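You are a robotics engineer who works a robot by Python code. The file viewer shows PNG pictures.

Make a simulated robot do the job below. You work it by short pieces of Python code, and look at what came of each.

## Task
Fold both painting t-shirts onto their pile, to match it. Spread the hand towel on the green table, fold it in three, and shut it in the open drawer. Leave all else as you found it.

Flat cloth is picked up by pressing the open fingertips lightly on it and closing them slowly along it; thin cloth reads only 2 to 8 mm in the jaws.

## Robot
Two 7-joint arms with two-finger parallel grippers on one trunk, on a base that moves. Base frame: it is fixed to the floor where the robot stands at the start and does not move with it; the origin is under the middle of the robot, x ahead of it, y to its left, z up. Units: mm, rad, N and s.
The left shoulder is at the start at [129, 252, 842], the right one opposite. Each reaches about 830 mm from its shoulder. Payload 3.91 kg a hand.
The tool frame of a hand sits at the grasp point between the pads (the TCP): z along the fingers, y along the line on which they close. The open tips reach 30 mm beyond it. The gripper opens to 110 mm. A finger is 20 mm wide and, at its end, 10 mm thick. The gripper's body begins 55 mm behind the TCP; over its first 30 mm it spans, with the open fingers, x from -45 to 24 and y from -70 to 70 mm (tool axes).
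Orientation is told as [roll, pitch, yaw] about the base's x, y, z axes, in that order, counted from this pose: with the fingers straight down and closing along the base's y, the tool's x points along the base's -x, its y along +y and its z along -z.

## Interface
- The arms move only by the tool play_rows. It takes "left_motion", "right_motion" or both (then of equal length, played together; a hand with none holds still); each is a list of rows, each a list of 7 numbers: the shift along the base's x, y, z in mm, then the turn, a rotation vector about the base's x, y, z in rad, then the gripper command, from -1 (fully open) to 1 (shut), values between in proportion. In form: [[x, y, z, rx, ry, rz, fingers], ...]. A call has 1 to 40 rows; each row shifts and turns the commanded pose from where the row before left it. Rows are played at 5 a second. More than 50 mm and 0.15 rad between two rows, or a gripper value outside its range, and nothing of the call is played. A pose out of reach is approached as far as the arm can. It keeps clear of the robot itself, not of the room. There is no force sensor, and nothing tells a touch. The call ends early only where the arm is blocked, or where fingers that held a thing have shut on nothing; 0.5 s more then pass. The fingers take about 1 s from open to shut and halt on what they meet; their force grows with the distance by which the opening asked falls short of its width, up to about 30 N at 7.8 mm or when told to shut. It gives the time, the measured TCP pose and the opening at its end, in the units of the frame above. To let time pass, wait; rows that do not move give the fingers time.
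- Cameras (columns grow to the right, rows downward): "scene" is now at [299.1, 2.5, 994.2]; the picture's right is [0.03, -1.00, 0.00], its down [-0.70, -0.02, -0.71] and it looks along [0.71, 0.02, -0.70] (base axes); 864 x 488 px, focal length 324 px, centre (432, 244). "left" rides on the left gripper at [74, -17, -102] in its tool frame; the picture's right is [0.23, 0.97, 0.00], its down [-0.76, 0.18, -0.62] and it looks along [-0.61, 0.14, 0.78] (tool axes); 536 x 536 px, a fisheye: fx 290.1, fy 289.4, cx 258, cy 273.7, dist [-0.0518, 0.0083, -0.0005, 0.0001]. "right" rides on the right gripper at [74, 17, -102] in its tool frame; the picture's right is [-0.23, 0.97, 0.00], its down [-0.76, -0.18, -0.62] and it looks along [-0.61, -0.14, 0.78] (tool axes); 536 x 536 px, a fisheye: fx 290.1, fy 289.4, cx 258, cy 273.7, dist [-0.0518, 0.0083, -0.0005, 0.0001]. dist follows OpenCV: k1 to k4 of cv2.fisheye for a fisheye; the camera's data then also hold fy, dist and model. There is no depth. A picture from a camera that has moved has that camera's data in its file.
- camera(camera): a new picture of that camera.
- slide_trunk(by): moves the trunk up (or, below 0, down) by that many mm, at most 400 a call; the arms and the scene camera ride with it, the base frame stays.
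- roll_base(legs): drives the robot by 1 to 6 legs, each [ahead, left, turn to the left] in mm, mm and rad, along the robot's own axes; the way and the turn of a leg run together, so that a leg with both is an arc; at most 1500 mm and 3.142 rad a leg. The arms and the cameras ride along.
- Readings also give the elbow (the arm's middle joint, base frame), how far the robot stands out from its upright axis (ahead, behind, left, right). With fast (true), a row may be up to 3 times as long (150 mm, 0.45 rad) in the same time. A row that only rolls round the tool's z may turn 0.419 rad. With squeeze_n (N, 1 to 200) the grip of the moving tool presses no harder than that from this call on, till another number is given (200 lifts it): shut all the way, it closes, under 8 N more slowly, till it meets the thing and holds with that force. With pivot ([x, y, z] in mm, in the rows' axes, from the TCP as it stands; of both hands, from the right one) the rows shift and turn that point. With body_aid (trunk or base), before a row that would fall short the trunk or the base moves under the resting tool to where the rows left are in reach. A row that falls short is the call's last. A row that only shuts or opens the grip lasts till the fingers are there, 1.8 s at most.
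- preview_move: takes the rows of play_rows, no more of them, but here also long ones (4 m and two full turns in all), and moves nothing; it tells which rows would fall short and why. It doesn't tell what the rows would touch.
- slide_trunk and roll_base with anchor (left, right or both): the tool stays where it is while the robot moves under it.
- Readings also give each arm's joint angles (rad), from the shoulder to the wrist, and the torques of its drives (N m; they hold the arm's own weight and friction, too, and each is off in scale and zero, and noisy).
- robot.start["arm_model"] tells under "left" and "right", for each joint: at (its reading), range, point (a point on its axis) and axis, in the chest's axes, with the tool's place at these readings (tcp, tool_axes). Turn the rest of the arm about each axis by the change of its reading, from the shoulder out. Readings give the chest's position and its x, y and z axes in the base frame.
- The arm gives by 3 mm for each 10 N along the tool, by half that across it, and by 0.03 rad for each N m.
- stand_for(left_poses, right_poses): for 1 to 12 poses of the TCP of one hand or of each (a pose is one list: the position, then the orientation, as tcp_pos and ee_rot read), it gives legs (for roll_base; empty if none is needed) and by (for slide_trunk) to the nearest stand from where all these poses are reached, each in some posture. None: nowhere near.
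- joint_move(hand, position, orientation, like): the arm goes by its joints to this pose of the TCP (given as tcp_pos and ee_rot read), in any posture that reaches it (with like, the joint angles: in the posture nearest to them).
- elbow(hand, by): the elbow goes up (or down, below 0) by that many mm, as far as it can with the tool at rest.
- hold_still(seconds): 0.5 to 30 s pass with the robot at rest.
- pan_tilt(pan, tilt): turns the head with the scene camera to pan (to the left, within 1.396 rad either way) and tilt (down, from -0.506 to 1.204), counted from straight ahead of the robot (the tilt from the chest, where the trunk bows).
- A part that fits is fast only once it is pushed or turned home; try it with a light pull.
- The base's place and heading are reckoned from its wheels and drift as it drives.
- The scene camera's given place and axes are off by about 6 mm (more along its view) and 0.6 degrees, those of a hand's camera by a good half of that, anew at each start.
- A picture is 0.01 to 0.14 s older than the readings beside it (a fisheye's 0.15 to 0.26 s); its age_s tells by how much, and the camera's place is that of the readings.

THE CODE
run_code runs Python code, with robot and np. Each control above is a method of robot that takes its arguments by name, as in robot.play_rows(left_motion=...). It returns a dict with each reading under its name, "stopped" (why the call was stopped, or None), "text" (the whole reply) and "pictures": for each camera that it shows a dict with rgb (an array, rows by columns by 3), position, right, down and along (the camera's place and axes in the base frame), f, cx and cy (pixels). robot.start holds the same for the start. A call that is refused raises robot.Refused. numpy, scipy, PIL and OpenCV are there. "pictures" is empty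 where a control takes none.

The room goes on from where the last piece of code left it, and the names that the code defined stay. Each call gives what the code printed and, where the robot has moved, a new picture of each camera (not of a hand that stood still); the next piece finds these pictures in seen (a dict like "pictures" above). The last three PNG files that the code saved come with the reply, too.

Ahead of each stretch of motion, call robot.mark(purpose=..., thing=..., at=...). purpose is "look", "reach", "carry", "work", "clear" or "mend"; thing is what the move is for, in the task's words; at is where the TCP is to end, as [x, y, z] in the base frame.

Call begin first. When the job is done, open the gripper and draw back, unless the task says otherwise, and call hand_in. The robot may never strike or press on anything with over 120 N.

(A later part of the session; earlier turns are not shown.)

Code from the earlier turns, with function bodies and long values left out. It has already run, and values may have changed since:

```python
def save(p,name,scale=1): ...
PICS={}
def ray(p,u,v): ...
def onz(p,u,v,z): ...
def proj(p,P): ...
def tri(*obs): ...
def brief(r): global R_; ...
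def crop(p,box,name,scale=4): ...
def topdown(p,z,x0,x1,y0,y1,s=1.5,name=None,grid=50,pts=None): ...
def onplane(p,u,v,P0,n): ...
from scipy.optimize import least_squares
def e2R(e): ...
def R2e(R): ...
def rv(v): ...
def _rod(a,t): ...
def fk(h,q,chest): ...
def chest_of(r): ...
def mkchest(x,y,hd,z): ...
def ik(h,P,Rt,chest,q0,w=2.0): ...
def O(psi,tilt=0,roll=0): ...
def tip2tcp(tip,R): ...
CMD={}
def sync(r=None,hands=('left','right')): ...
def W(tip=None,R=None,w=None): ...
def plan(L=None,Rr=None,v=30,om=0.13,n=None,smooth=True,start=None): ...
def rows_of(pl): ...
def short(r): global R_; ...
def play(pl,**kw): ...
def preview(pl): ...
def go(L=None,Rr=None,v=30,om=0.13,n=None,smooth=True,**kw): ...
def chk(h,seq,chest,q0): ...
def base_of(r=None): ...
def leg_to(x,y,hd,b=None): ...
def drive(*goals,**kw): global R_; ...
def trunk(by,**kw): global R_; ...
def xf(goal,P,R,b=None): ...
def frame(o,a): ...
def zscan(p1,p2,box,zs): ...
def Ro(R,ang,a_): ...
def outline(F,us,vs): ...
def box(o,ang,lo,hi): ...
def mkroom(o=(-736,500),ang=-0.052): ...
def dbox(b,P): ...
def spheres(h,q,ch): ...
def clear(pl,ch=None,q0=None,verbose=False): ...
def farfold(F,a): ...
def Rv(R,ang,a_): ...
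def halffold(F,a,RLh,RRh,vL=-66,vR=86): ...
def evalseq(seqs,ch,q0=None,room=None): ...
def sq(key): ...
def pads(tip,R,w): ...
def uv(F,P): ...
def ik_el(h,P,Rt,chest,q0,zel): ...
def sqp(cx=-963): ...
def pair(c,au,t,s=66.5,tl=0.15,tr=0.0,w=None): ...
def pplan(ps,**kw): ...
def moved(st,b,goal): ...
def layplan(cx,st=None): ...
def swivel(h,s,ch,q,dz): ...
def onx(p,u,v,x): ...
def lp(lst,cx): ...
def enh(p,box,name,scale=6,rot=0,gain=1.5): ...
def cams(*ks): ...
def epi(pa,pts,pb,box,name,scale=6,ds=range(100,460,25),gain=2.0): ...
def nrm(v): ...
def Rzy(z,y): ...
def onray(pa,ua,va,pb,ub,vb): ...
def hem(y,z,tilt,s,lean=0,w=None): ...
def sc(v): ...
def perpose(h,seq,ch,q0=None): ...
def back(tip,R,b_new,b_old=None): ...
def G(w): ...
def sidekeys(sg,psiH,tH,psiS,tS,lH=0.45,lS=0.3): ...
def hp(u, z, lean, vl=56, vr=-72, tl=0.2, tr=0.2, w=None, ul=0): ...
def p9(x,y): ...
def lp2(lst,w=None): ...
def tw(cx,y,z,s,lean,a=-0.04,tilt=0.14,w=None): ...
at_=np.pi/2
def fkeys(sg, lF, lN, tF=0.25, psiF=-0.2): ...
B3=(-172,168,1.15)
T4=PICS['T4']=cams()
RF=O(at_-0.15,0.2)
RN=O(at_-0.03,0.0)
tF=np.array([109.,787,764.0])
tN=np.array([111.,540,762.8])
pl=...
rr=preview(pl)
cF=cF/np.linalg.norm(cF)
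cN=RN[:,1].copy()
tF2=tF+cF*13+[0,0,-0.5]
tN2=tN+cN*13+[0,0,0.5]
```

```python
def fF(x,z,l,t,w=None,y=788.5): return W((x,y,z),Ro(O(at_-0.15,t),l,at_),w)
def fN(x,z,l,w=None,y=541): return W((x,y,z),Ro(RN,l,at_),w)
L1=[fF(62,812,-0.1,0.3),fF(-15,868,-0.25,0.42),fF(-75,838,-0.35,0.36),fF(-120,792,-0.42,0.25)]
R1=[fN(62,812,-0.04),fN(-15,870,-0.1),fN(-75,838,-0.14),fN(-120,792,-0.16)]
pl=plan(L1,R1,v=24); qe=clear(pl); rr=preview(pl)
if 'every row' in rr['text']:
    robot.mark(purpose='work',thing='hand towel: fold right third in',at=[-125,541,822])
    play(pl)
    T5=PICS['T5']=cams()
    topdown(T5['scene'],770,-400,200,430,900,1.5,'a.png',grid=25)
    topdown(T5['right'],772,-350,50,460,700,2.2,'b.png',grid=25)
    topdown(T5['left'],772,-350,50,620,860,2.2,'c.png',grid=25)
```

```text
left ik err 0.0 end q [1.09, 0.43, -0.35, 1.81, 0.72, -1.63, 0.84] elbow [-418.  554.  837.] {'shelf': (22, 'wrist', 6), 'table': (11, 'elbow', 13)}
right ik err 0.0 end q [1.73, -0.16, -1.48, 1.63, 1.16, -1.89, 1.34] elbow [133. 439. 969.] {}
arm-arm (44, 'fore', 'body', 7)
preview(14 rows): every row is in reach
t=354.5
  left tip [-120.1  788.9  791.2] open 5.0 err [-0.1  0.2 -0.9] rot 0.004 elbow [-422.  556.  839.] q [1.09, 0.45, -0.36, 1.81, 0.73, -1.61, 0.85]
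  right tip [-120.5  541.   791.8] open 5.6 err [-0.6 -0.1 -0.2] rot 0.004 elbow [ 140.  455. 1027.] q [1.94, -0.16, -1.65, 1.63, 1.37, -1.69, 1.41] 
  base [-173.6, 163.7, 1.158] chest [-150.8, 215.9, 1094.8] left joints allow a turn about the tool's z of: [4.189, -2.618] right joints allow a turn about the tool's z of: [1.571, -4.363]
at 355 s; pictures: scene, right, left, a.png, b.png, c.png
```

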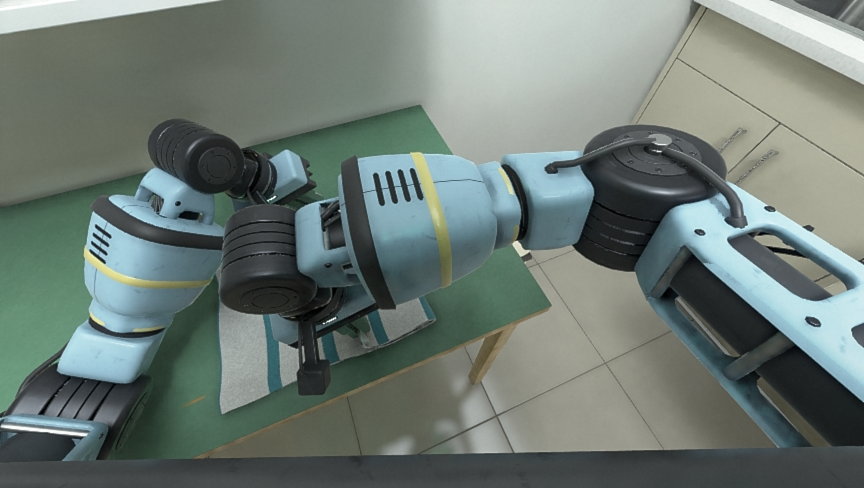

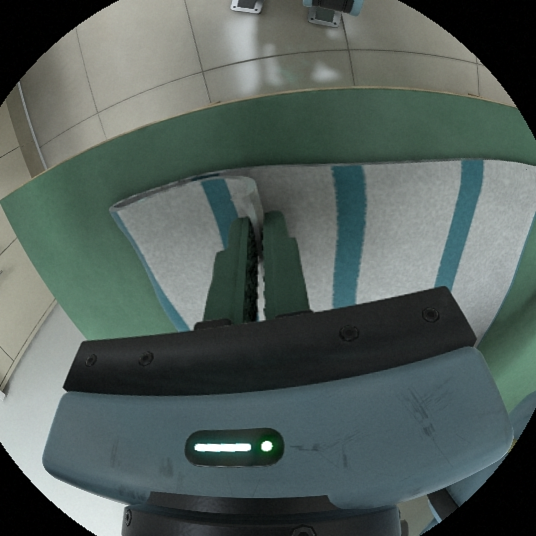

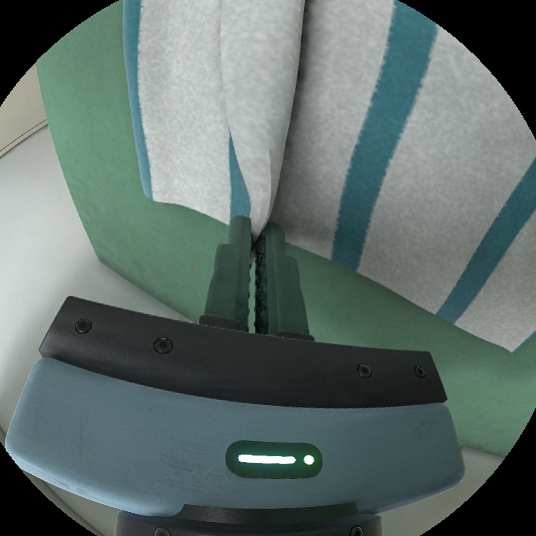

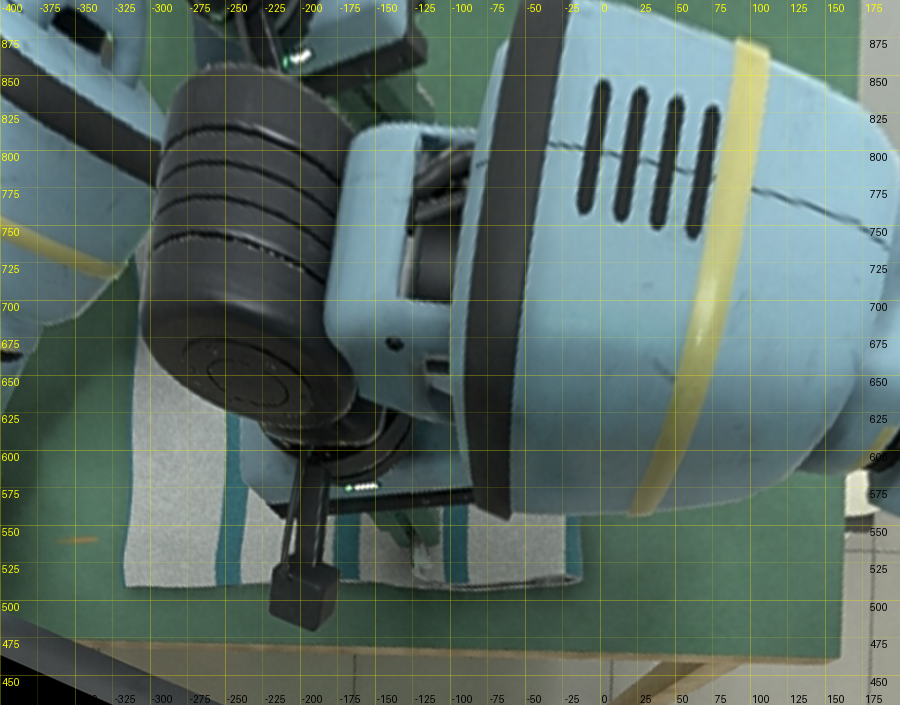

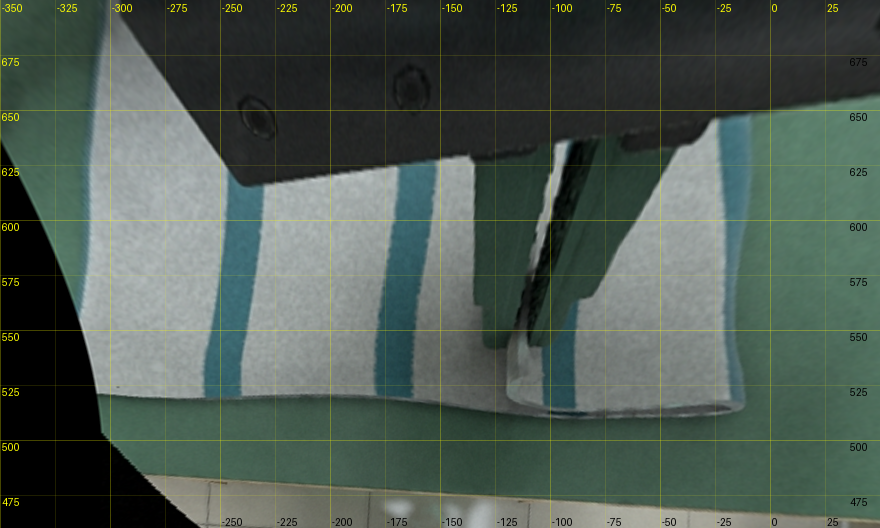

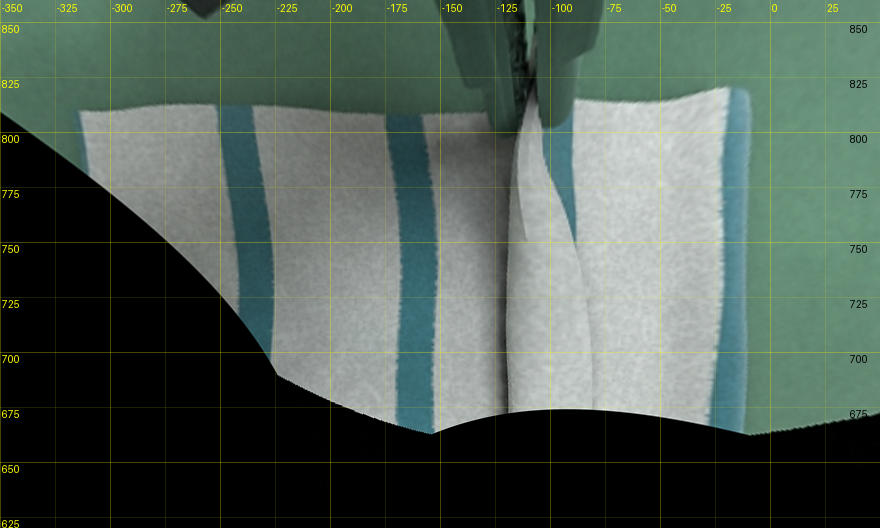

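```python
robot.mark(purpose='work',thing='hand towel: lay right third down and smooth it',at=[-175,541,810])
r=robot.elbow(hand='left',by=90); short(r)
L1=[fF(-131,788,-0.4,0.22),fF(-132,787,-0.4,0.22,22),fF(-178,777,-0.25,0.2,22),fF(-182,803,-0.15,0.2,38)]
R1=[fN(-131,788,-0.14),fN(-132,787,-0.14,22),fN(-176,777,0.0,22),fN(-178,803,0.0,38)]
pl=plan(L1,R1,v=[12,30,16,22],n=[None,2,None,None],smooth=False); qe=clear(pl); rr=preview(pl)
if 'every row' in rr['text']:
    play(pl)
    T5=PICS['T5']=cams()
    topdown(T5['right'],772,-350,50,460,700,2.2,'b.png',grid=25)
    topdown(T5['left'],772,-350,50,620,860,2.2,'c.png',grid=25)
```

```text
t=356.1
  left tip [-120.  789.  791.] open 5.0 err [-0.   0.3 -1.1] rot 0.007 elbow [-492.  608.  933.] q [1.4, 0.79, -0.92, 1.81, 1.02, -1.26, 1.15]
  right tip [-121.   541.   791.7] open 5.6 err [-1.   0.  -0.3] rot 0.003 elbow [ 139.  455. 1027.] q [1.94, -0.16, -1.65, 1.63, 1.37, -1.69, 1.41] 
  base [-173.6, 163.7, 1.158] chest [-150.8, 216.0, 1094.4]
left ik err 0.0 end q [1.51, 0.83, -0.97, 1.8, 1.09, -1.55, 1.09] elbow [-497.  619.  961.] {'shelf': (43, 'wrist', 7)}
right ik err 0.0 end q [1.9, -0.22, -1.58, 1.58, 1.37, -1.61, 1.42] elbow [ 119.  456. 1018.] {}
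arm-arm (68, 'cam', 'body', 2)
preview(8 rows): every row is in reach
t=363.4
  left tip [-182.1  787.9  802.6] open 38.0 err [-0.2 -0.7 -0.4] rot 0.008 elbow [-497.  618.  958.] q [1.5, 0.82, -0.95, 1.81, 1.08, -1.55, 1.09]
  right tip [-179.   541.   802.7] open 38.0 err [-1.1  0.1 -0.3] rot 0.004 elbow [ 117.  455. 1015.] q [1.89, -0.23, -1.58, 1.58, 1.36, -1.62, 1.41] 
  base [-173.6, 163.7, 1.158] chest [-151.0, 216.0, 1094.5] left joints allow a turn about the tool's z of: [4.189, -2.269] right joints allow a turn about the tool's z of: [1.745, -4.363]
at 363 s; pictures: scene, right, left, b.png, c.png
```

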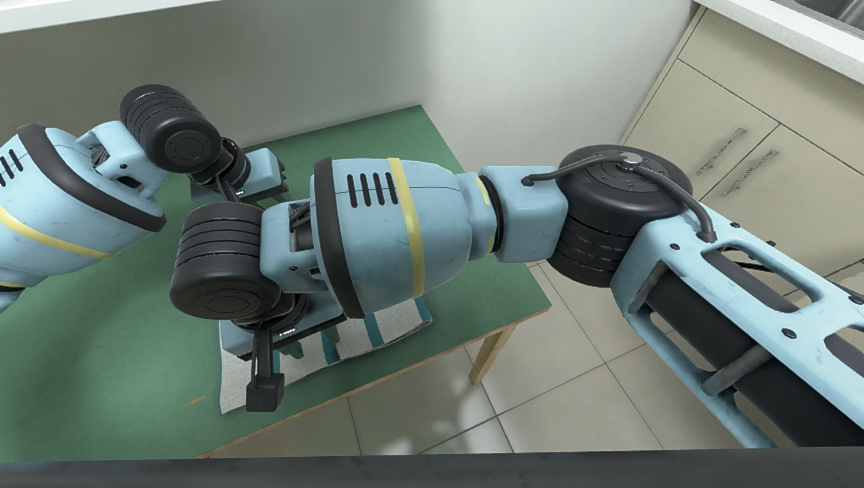

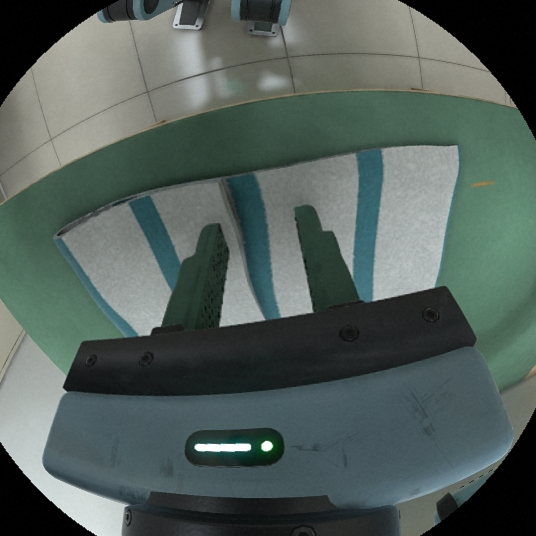

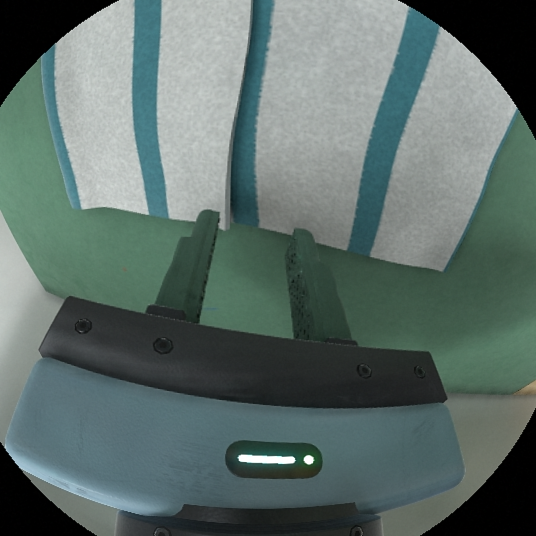

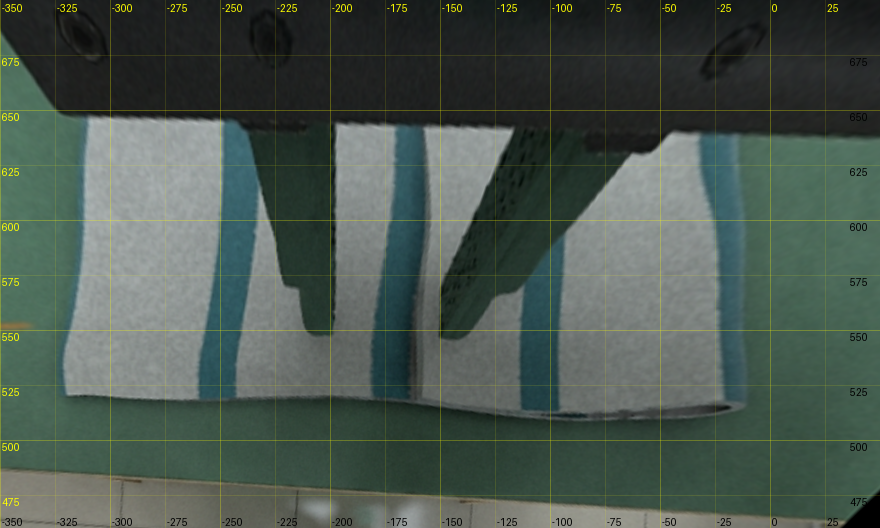

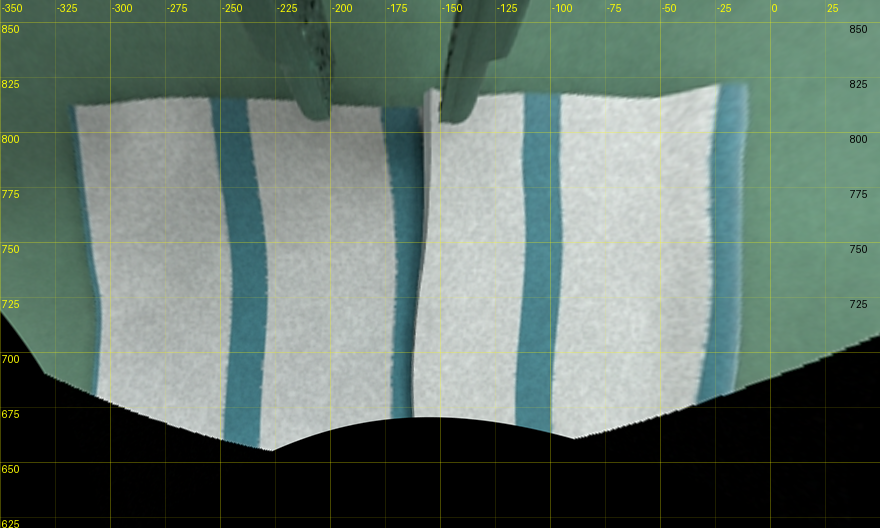

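```python
robot.mark(purpose='reach',thing='hand towel: corners of its left edge',at=[-308,541,793])
drive((-303,165,1.158))
T6=PICS['T6']=cams()
RF=O(at_-0.08,0.16); RN=O(at_-0.07,0.0)
tF=np.array([-302.,786,763.5]); tN=np.array([-307.,542,763.0])
topdown(T6['right'],768,-400,-200,470,640,4,'b.png',grid=20,pts=pads(tN,RN,38))
topdown(T6['left'],768,-400,-200,690,860,4,'c.png',grid=20,pts=pads(tF,RF,38))
```

```text
t=365.4
  left tip [-314.6  792.3  802.4] open 38.0 err [0. 0. 0.] rot 0.000 elbow [-629.  621.  958.] q [1.5, 0.82, -0.95, 1.81, 1.07, -1.55, 1.09]
  right tip [-311.1  544.9  802.8] open 38.0 err [0. 0. 0.] rot 0.000 elbow [ -15.  459. 1015.] q [1.89, -0.23, -1.58, 1.58, 1.36, -1.62, 1.41] 
  base [-307.6, 166.7, 1.159] chest [-283.0, 219.8, 1094.4]
at 365 s; pictures: scene, right, left, b.png, c.png
```

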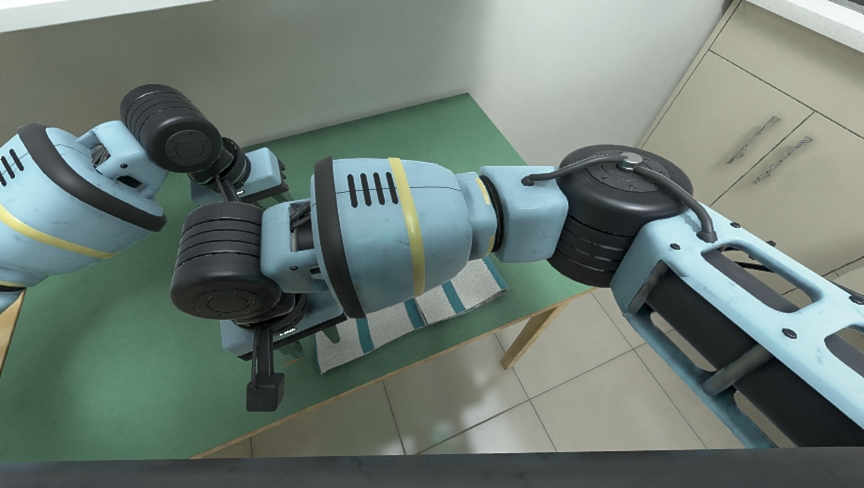

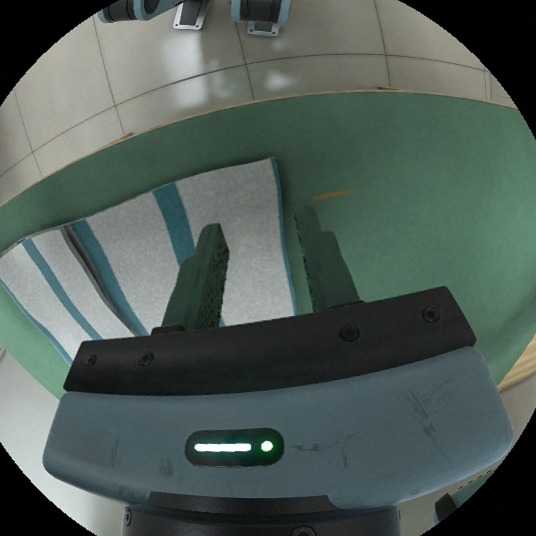

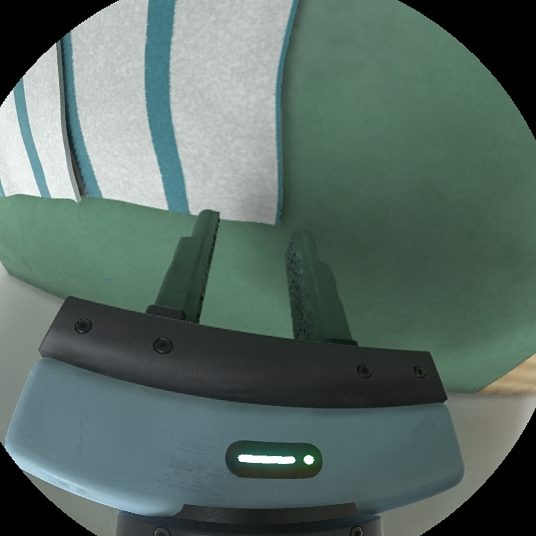

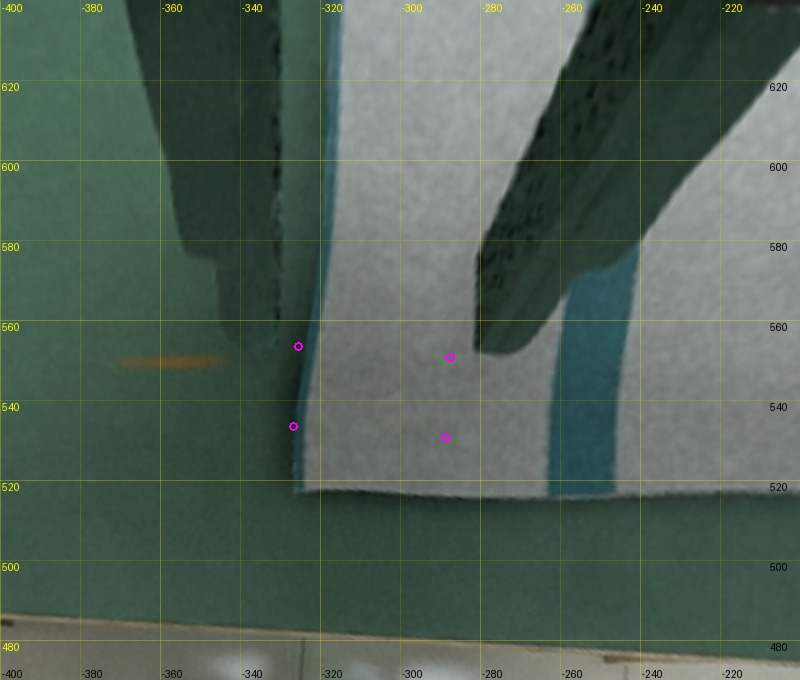

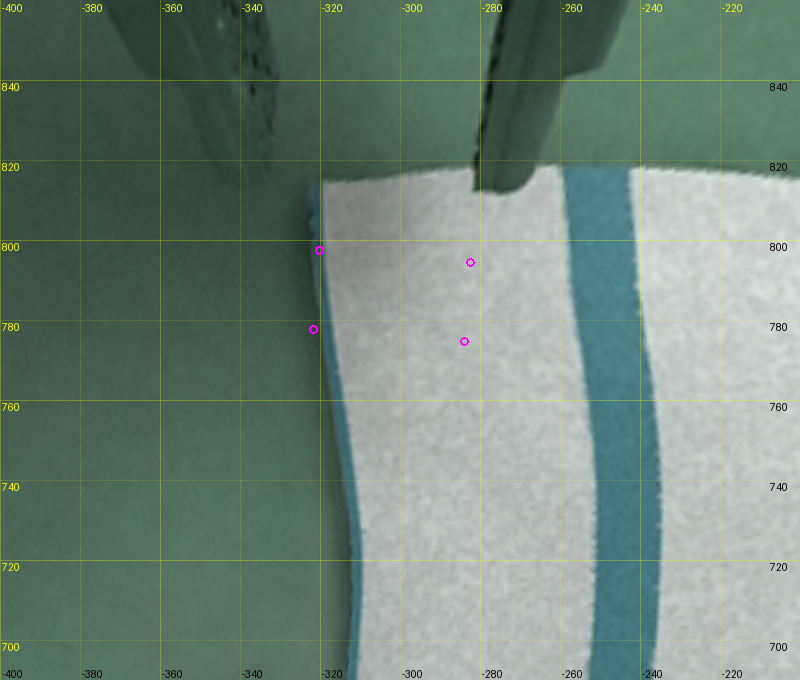

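```python
RF=O(at_+0.0,0.16); RN=O(at_-0.07,0.0)
tF=np.array([-309.,789,763.3]); tN=np.array([-313.,544,763.0])
pl=plan([W(tF+[0,0,16],RF,38),W(tF,RF,38)],[W(tN+[0,0,16],RN,38),W(tN,RN,38)],v=[16,8])
qe=clear(pl); rr=preview(pl)
if 'every row' in rr['text']:
    robot.mark(purpose='reach',thing='hand towel: pinch corners of its left edge',at=list(tN+[13,0,30]))
    play(pl)
    eL=R_['left_tcp_pos'][2]-CMD['left']['p'][2]; eR=R_['right_tcp_pos'][2]-CMD['right']['p'][2]
    if eL>0.4 and eR>0.4:
        cF=-RF[:,1]*[1,1,0]; cF=cF/np.linalg.norm(cF); cN=-RN[:,1].copy(); print(cF,cN)
        r=go([W(tF+cF*10,RF,14),W(tF+cF*14,RF,0),W()],[W(tN+cN*10,RN,14),W(tN+cN*14,RN,0),W()],n=[5,1,1],smooth=False)
```

```text
left ik err 0.0 end q [1.52, 0.7, -1.05, 1.68, 0.99, -1.67, 1.22] elbow [-590.  630.  946.] {'shelf': (53, 'wrist', 0)}
right ik err 0.0 end q [1.83, -0.23, -1.64, 1.55, 1.3, -1.56, 1.44] elbow [-18. 454. 995.] {}
arm-arm (71, 'cam', 'body', 0)
preview(4 rows): every row is in reach
t=366.5
  left tip [-308.6  788.9  765.9] open 38.0 err [ 0.3 -0.2  2.6] rot 0.007 elbow [-590.  630.  945.] q [1.52, 0.7, -1.04, 1.68, 0.98, -1.68, 1.22]
  right tip [-313.1  544.   767. ] open 38.0 err [-0.3  0.   4. ] rot 0.007 elbow [-19. 455. 995.] q [1.83, -0.23, -1.63, 1.54, 1.3, -1.58, 1.44] 
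  base [-307.8, 166.7, 1.159] chest [-282.6, 219.0, 1094.6] left joints allow a turn about the tool's z of: [4.363, -2.094] right joints allow a turn about the tool's z of: [1.745, -4.363]
[ 1. -0. -0.] [ 1.  -0.1 -0. ]
t=368.2
  left tip [-295.2  788.6  765.7] open 4.3 err [-0.1 -0.5  2.4] rot 0.006 elbow [-576.  633.  944.] q [1.53, 0.66, -1.04, 1.65, 0.97, -1.69, 1.23]
  right tip [-301.1  543.4  767.3] open 5.9 err [-2.   0.3  4.3] rot 0.003 elbow [ -5. 453. 994.] q [1.83, -0.19, -1.62, 1.59, 1.29, -1.57, 1.44] 
  base [-307.8, 166.8, 1.159] chest [-283.0, 219.3, 1094.4] left joints allow a turn about the tool's z of: [4.363, -2.094] right joints allow a turn about the tool's z of: [1.745, -4.363]
at 368 s; pictures: scene, right, left
```

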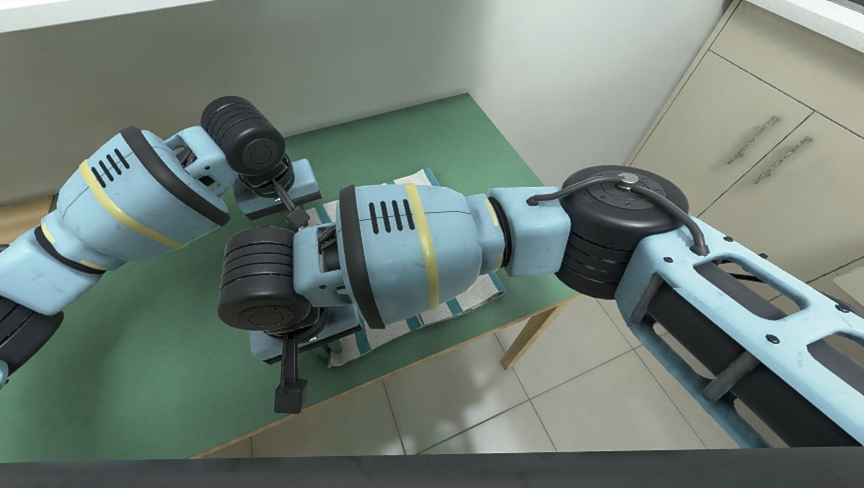

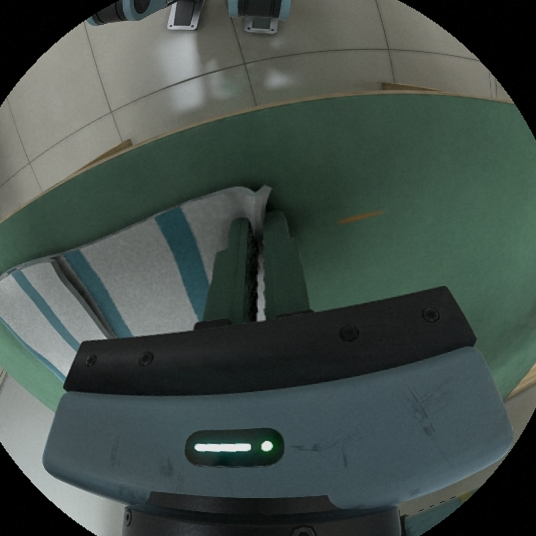

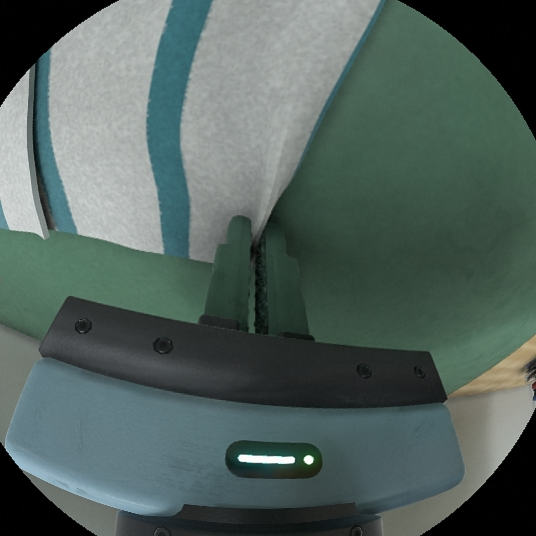

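```python
def fF(x,z,l,t,ps=0.0,w=None,y=788.5): return W((x,y,z),Ro(O(at_+ps,t),l,at_),w)
def fN(x,z,l,w=None,y=543.5): return W((x,y,z),Ro(RN,l,at_),w)
L1=[fF(-258,812,0.08,0.3),fF(-178,866,0.18,0.45,-0.04),fF(-112,840,0.22,0.38,-0.08),fF(-57,797,0.22,0.3,-0.1)]
R1=[fN(-261,812,0.1),fN(-180,870,0.22),fN(-114,840,0.33),fN(-59,797,0.4)]
pl=plan(L1,R1,v=24); qe=clear(pl); rr=preview(pl)
if 'every row' in rr['text']:
    robot.mark(purpose='work',thing='hand towel: fold left third over',at=[-45,543,820])
    play(pl)
    T7=PICS['T7']=cams()
    topdown(T7['scene'],775,-400,200,430,900,1.5,'a.png',grid=25)
    topdown(T7['right'],775,-300,100,460,700,2.2,'b.png',grid=25)
    topdown(T7['left'],775,-300,100,620,860,2.2,'c.png',grid=25)
```

```text
left ik err 0.0 end q [1.86, -0.21, -1.25, 0.61, 0.78, -1.63, 1.04] elbow [-292.  584. 1015.] {'shelf': (29, 'wrist', 5)}
right ik err 0.0 end q [1.69, 0.63, -1.3, 1.89, 1.54, -1.4, 0.83] elbow [220. 304. 976.] {}
arm-arm (41, 'fore', 'body', 7)
preview(15 rows): every row is in reach
t=371.7
  left tip [-56.7 788.3 797.4] open 4.0 err [ 0.3 -0.3  0.3] rot 0.005 elbow [-294.  587. 1020.] q [1.89, -0.2, -1.33, 0.62, 0.87, -1.61, 1.07]
  right tip [-58.7 543.6 797.1] open 5.6 err [0.3 0.  0.1] rot 0.002 elbow [221. 304. 975.] q [1.69, 0.64, -1.3, 1.89, 1.54, -1.4, 0.83] 
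  base [-307.7, 166.7, 1.159] chest [-283.1, 219.9, 1094.5] left joints allow a turn about the tool's z of: [4.014, -2.094] right joints allow a turn about the tool's z of: [2.094, -3.84]
at 372 s; pictures: scene, right, left, a.png, b.png, c.png
```

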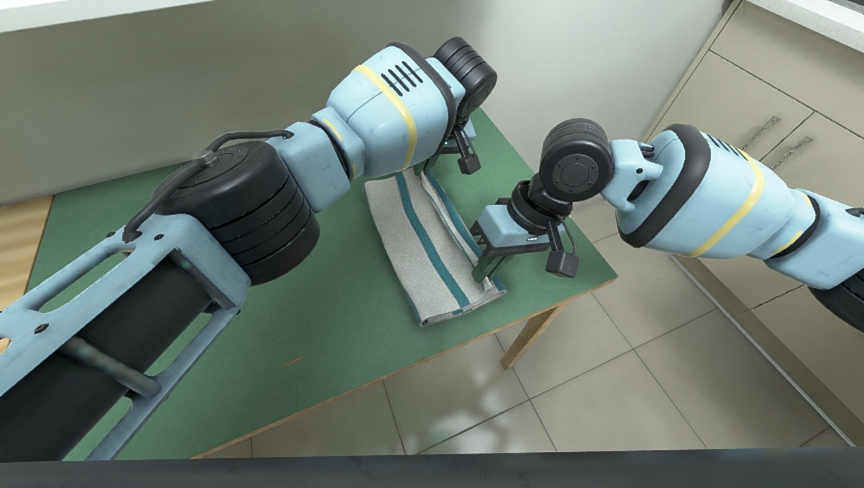

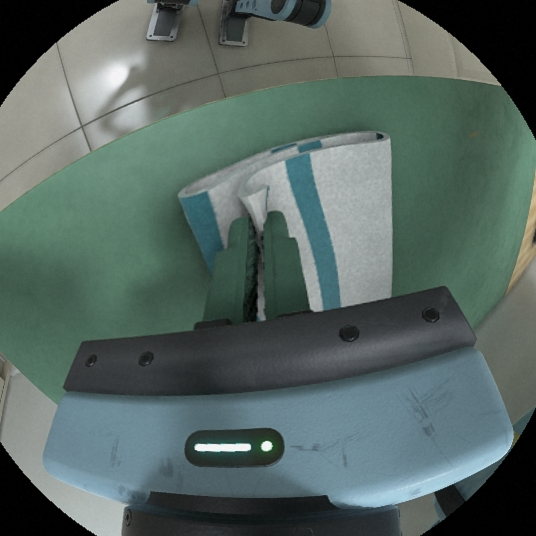

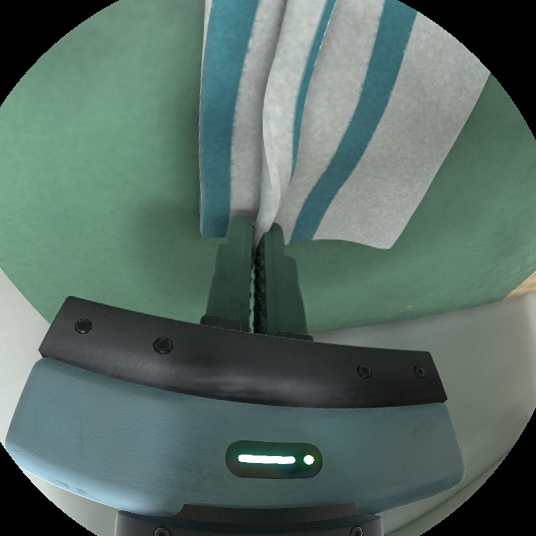

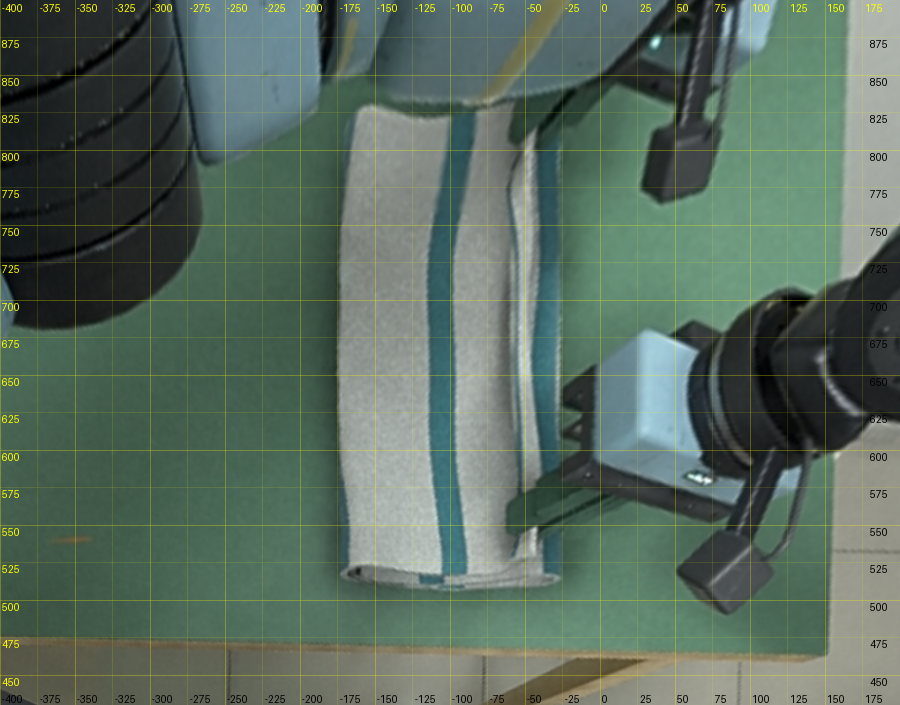

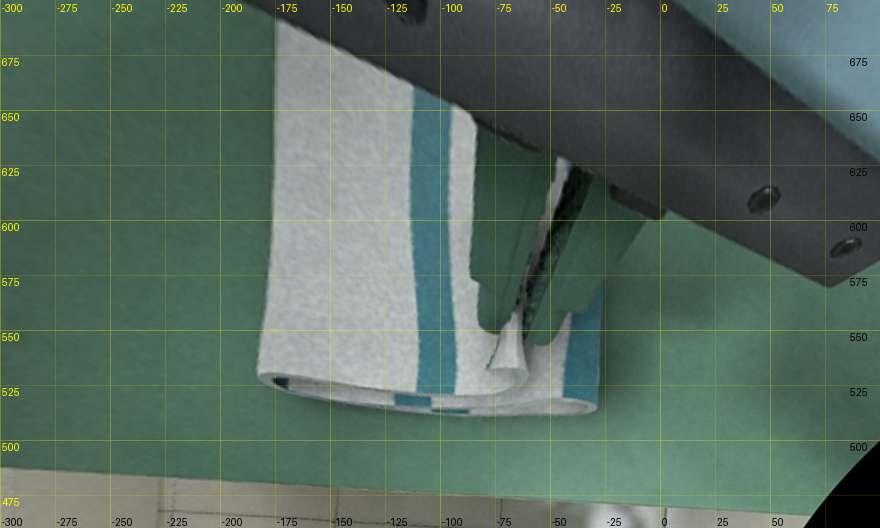

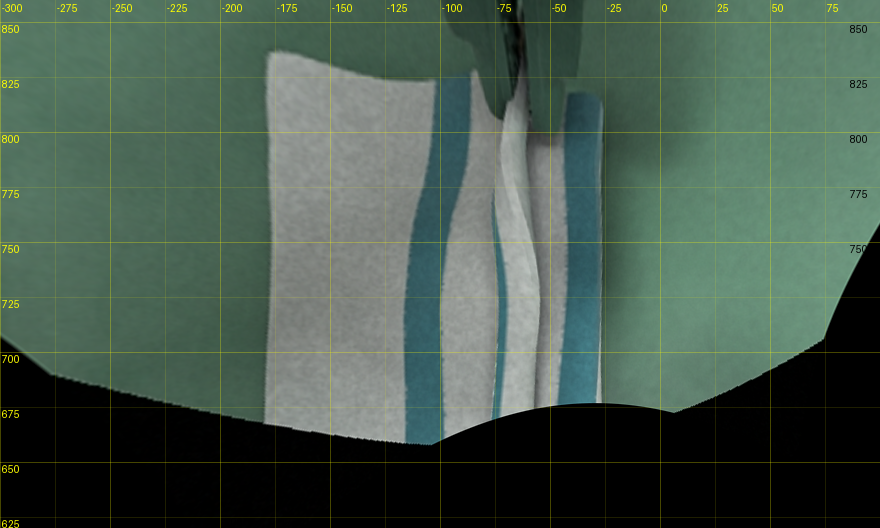

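```python
L1=[fF(-56,793,0.21,0.3,-0.1,22),fF(-14,784,0.06,0.3,-0.1,22),fF(-22,812,0.0,0.3,-0.1,38)]
R1=[fN(-58,793,0.4,22),fN(-14,784,0.3,22),fN(-20,815,0.18,38)]
pl=plan(L1,R1,v=[30,16,22],n=[2,None,None],smooth=False); qe=clear(pl); rr=preview(pl)
if 'every row' in rr['text']:
    robot.mark(purpose='clear',thing='hand towel: let go, folded in three',at=[-15,543,845])
    play(pl)
    T8=PICS['T8']=cams()
    topdown(T8['scene'],778,-300,200,430,900,1.8,'a.png',grid=25)
    topdown(T8['right'],778,-300,100,460,700,2.2,'b.png',grid=25)
    topdown(T8['left'],778,-300,100,620,860,2.2,'c.png',grid=25)
```

```text
left ik err 0.0 end q [1.88, -0.13, -1.26, 0.75, 0.89, -1.5, 1.15] elbow [-311.  600. 1018.] {'shelf': (40, 'wrist', 6)}
right ik err 0.0 end q [1.8, 0.63, -1.35, 1.91, 1.47, -1.55, 0.9] elbow [ 224.  314. 1003.] {}
arm-arm (56, 'cam', 'body', 4)
preview(7 rows): every row is in reach
t=373.7
  left tip [-21.9 788.9 812. ] open 38.3 err [ 0.2  0.2 -0.1] rot 0.005 elbow [-312.  601. 1020.] q [1.88, -0.13, -1.29, 0.75, 0.91, -1.49, 1.16]
  right tip [-20.1 543.8 814.5] open 38.0 err [ 0.   0.2 -0.5] rot 0.004 elbow [ 224.  314. 1005.] q [1.8, 0.64, -1.36, 1.91, 1.47, -1.54, 0.9] 
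  base [-307.8, 166.7, 1.159] chest [-282.6, 219.7, 1095.3] left joints allow a turn about the tool's z of: [4.189, -1.92] right joints allow a turn about the tool's z of: [2.094, -3.84]
at 374 s; pictures: scene, right, left, a.png, b.png, c.png
```

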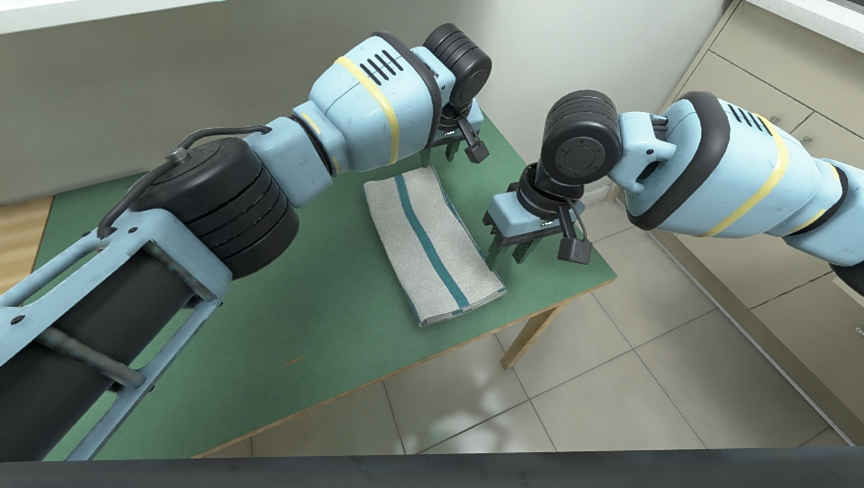

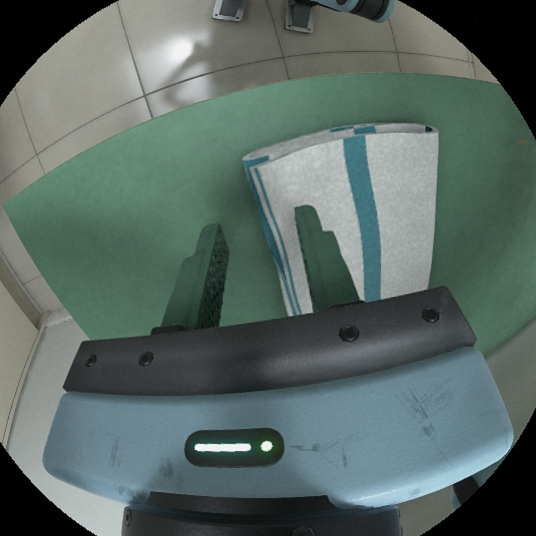

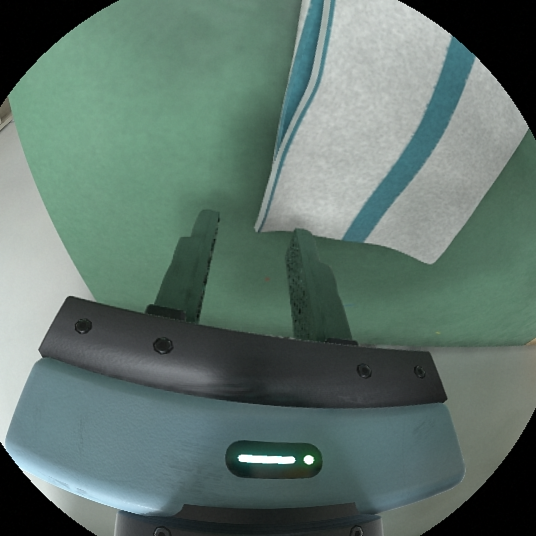

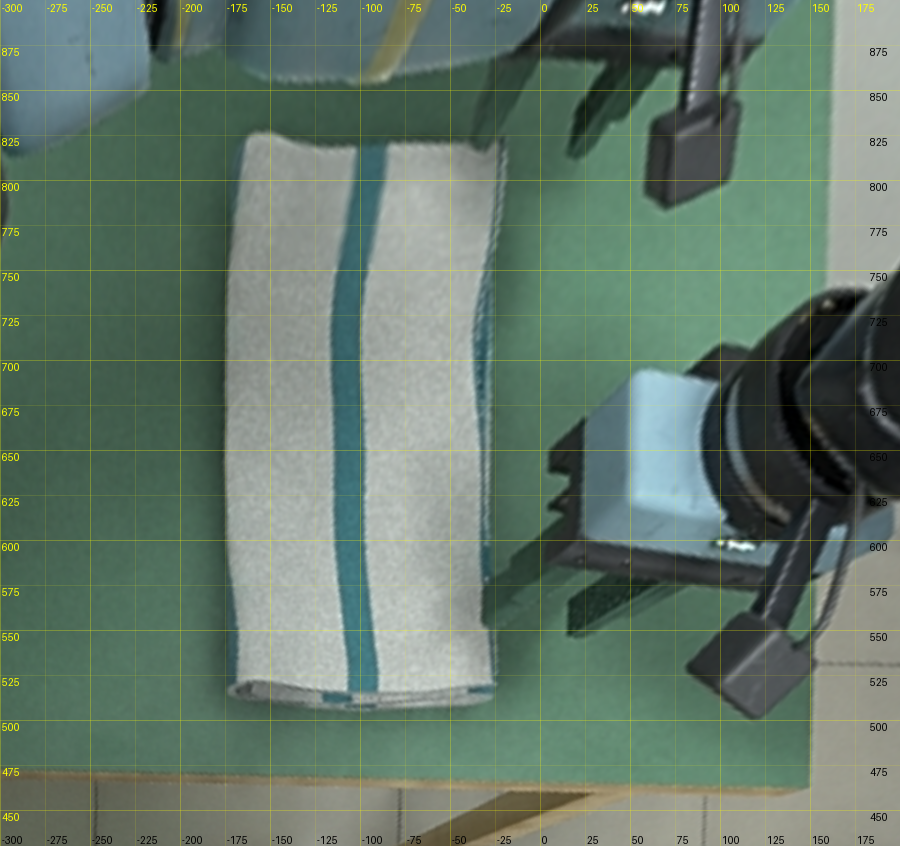

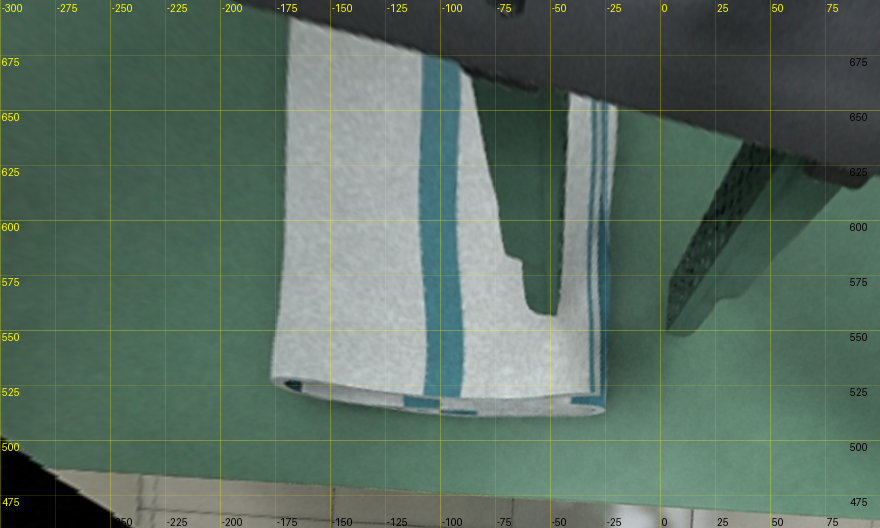

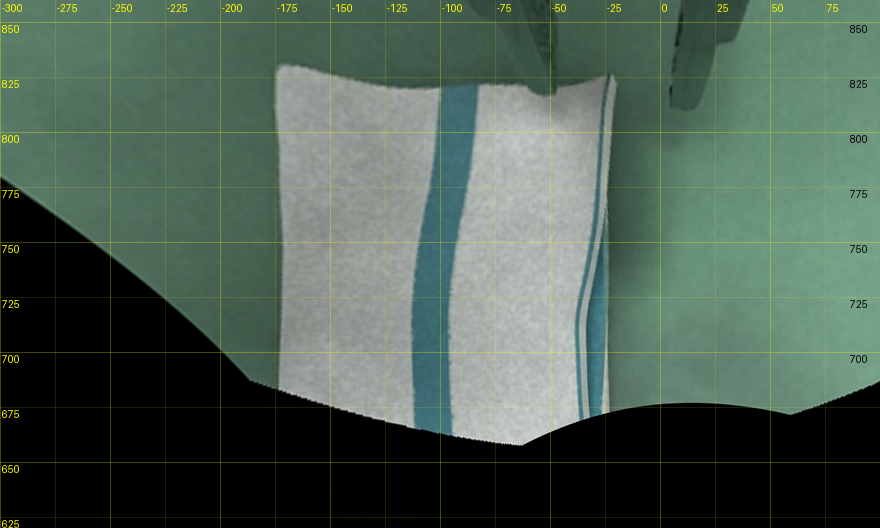

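```python
S0=robot.start['pictures']
enh(S0['scene'],(190,15,680,185),'a.png',2,gain=1.0)
enh(S0['left'],(0,90,330,350),'b.png',3,gain=1.0)
enh(S0['right'],(220,80,536,350),'c.png',3,gain=1.0)
print({k:np.round(S0[k]['position']) for k in S0})
```

```text
{'scene': array([299.,   2., 994.]), 'right': array([ 460., -181., 1072.]), 'left': array([ 475.,  226., 1028.])}
at 374 s; pictures: a.png, b.png, c.png
```

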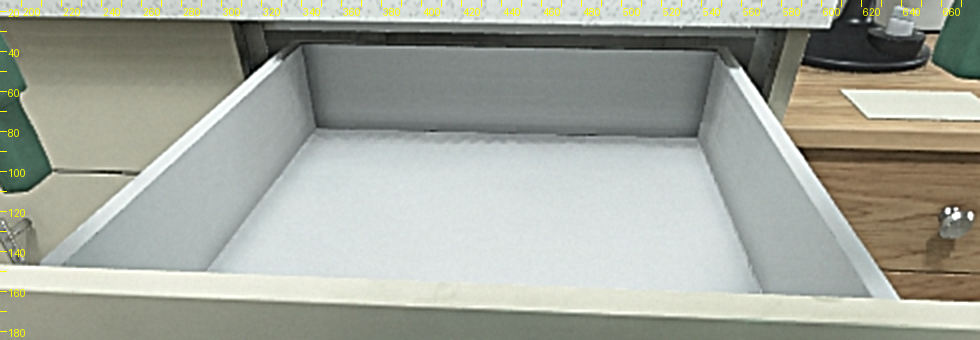

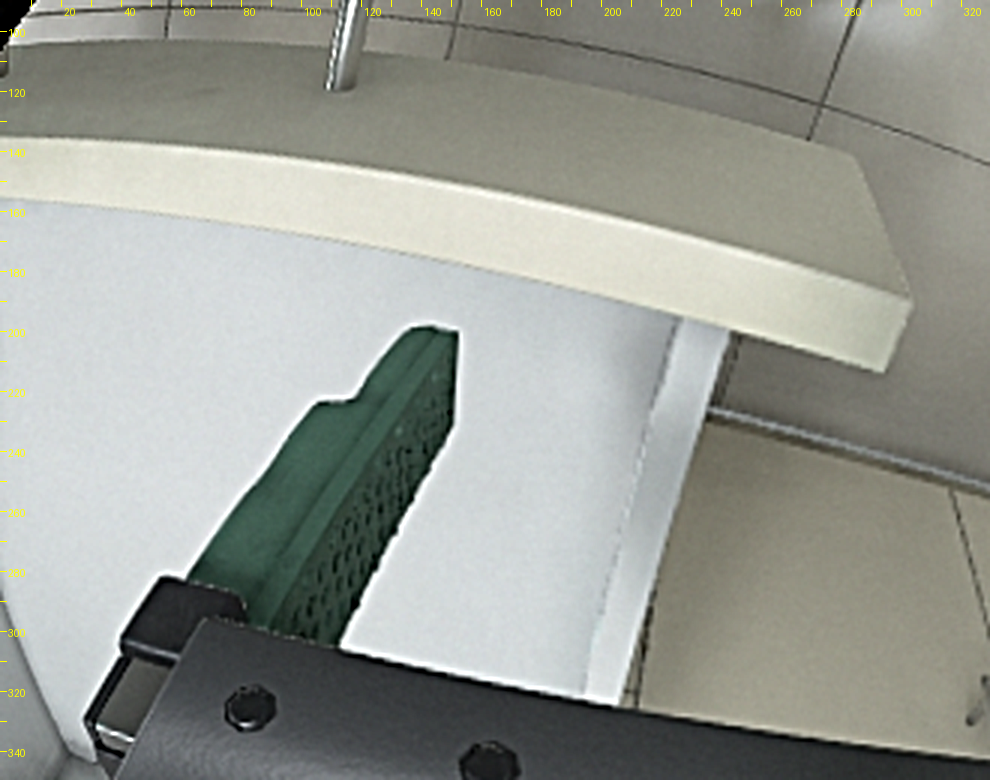

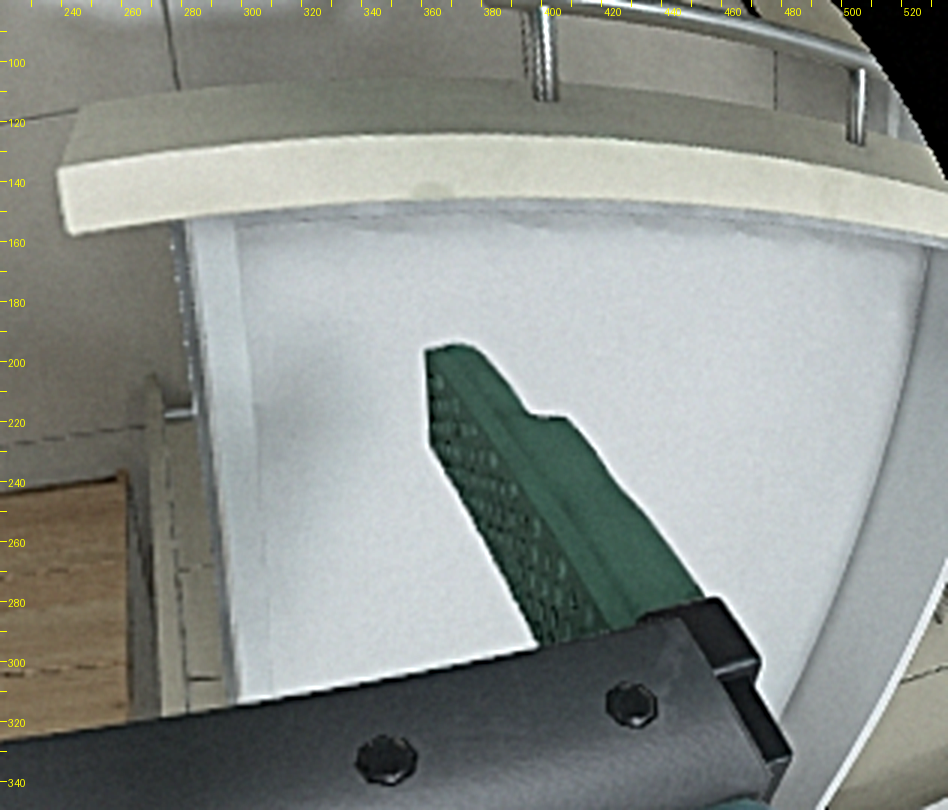

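```python
def raydist(p,u,v,P0,d):
    o=np.array(p['position'],float); r=ray(p,u,v); r=np.array(r[1] if isinstance(r,tuple) else r,float); n=np.cross(r,d); n/=np.linalg.norm(n); return (P0-o)@n
def resid(x):
    a,vl,vr,zt,zf,D=x; F_=frame((512.5,34),a); U=F_(1,0,0)-F_(0,0,0); V=F_(0,1,0)-F_(0,0,0)
    S,L_,Rr_=S0['scene'],S0['left'],S0['right']; o=[]
    for p_,u,v,vv,z in [(S,222,147,vl,zt),(S,336,37,vl,zt),(S,288,150,vl,zf),(S,342,78,vl,zf),(S,624,163,vr,zt),(S,542,39,vr,zt),(S,565,160,vr,zf),(S,533,83,vr,zf),(L_,226,197,vl,zt),(L_,193,321,vl,zt),(Rr_,294,153,vr,zt),(Rr_,304,260,vr,zt),(Rr_,527,170,vl,zf),(Rr_,480,322,vl,zf)]:
        o.append(raydist(p_,u,v,F_(0,vv,z),U))
    for u,v,z in [(342,78,zf),(533,83,zf),(336,37,zt),(542,39,zt)]: o.append(raydist(S,u,v,F_(D,0,z),V))
    return o
s_=least_squares(resid,[-0.074,200,-200,840,740,420]); print(np.round(s_.x,3).tolist(),np.round(s_.fun,1))
Fd=frame((512.5,34),s_.x[0])
print('counter front edge at z 900',[uv(Fd,onz(S0['scene'],u,v,900)) for u,v in [(320,25),(600,28)]])
```

```text
[-0.031, 189.776, -201.391, 839.007, 763.884, 506.497] [-2.7  1.3  3.   4.2  2.7 -2.1  3.9 -0.3  1.7 -4.3  1.3 -4.6 -0.  -2.7
 -0.5  1.5  0.2 -1.6]
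counter front edge at z 900 [array([285.6, 140.2]), array([ 290.1, -223.5])]
at 374 s; pictures: none, as the robot has not moved
```

```python
RF=Ro(O(at_-0.08,0.2),0.05,at_); RN=Ro(O(at_-0.0,0.0),0.06,at_)
tF=np.array([-43.,772,767.5]); tN=np.array([-45.,556,767.0])
pl=plan([W(tF+[2,2,24],RF,50),W(tF,RF,50)],[W(tN+[2,-2,24],RN,50),W(tN,RN,50)],v=[16,9])
qe=clear(pl); rr=preview(pl)
if 'every row' in rr['text']:
    robot.mark(purpose='reach',thing='folded hand towel: its long edge',at=list(tN+[0,0,30]))
    play(pl)
```

```text
left ik err 0.0 end q [1.82, -0.12, -1.29, 0.72, 0.95, -1.52, 1.14] elbow [-315.  598. 1000.] {'shelf': (44, 'wrist', 0)}
right ik err 0.0 end q [1.78, 0.5, -1.47, 1.85, 1.31, -1.55, 0.91] elbow [194. 346. 988.] {}
arm-arm (40, 'cam', 'body', 5)
preview(6 rows): every row is in reach
t=375.3
  left tip [-42.4 771.8 769.7] open 50.2 err [ 0.6 -0.4  2.2] rot 0.005 elbow [-313.  596. 1000.] q [1.82, -0.13, -1.28, 0.71, 0.93, -1.52, 1.14]
  right tip [-44.8 556.2 770.3] open 49.8 err [0.3 0.1 3.3] rot 0.006 elbow [194. 345. 987.] q [1.77, 0.5, -1.45, 1.85, 1.31, -1.55, 0.91] 
  base [-307.8, 166.7, 1.159] chest [-283.1, 219.1, 1095.4] left joints allow a turn about the tool's z of: [4.189, -1.92] right joints allow a turn about the tool's z of: [2.094, -3.84]
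at 375 s; pictures: scene, right, left
```

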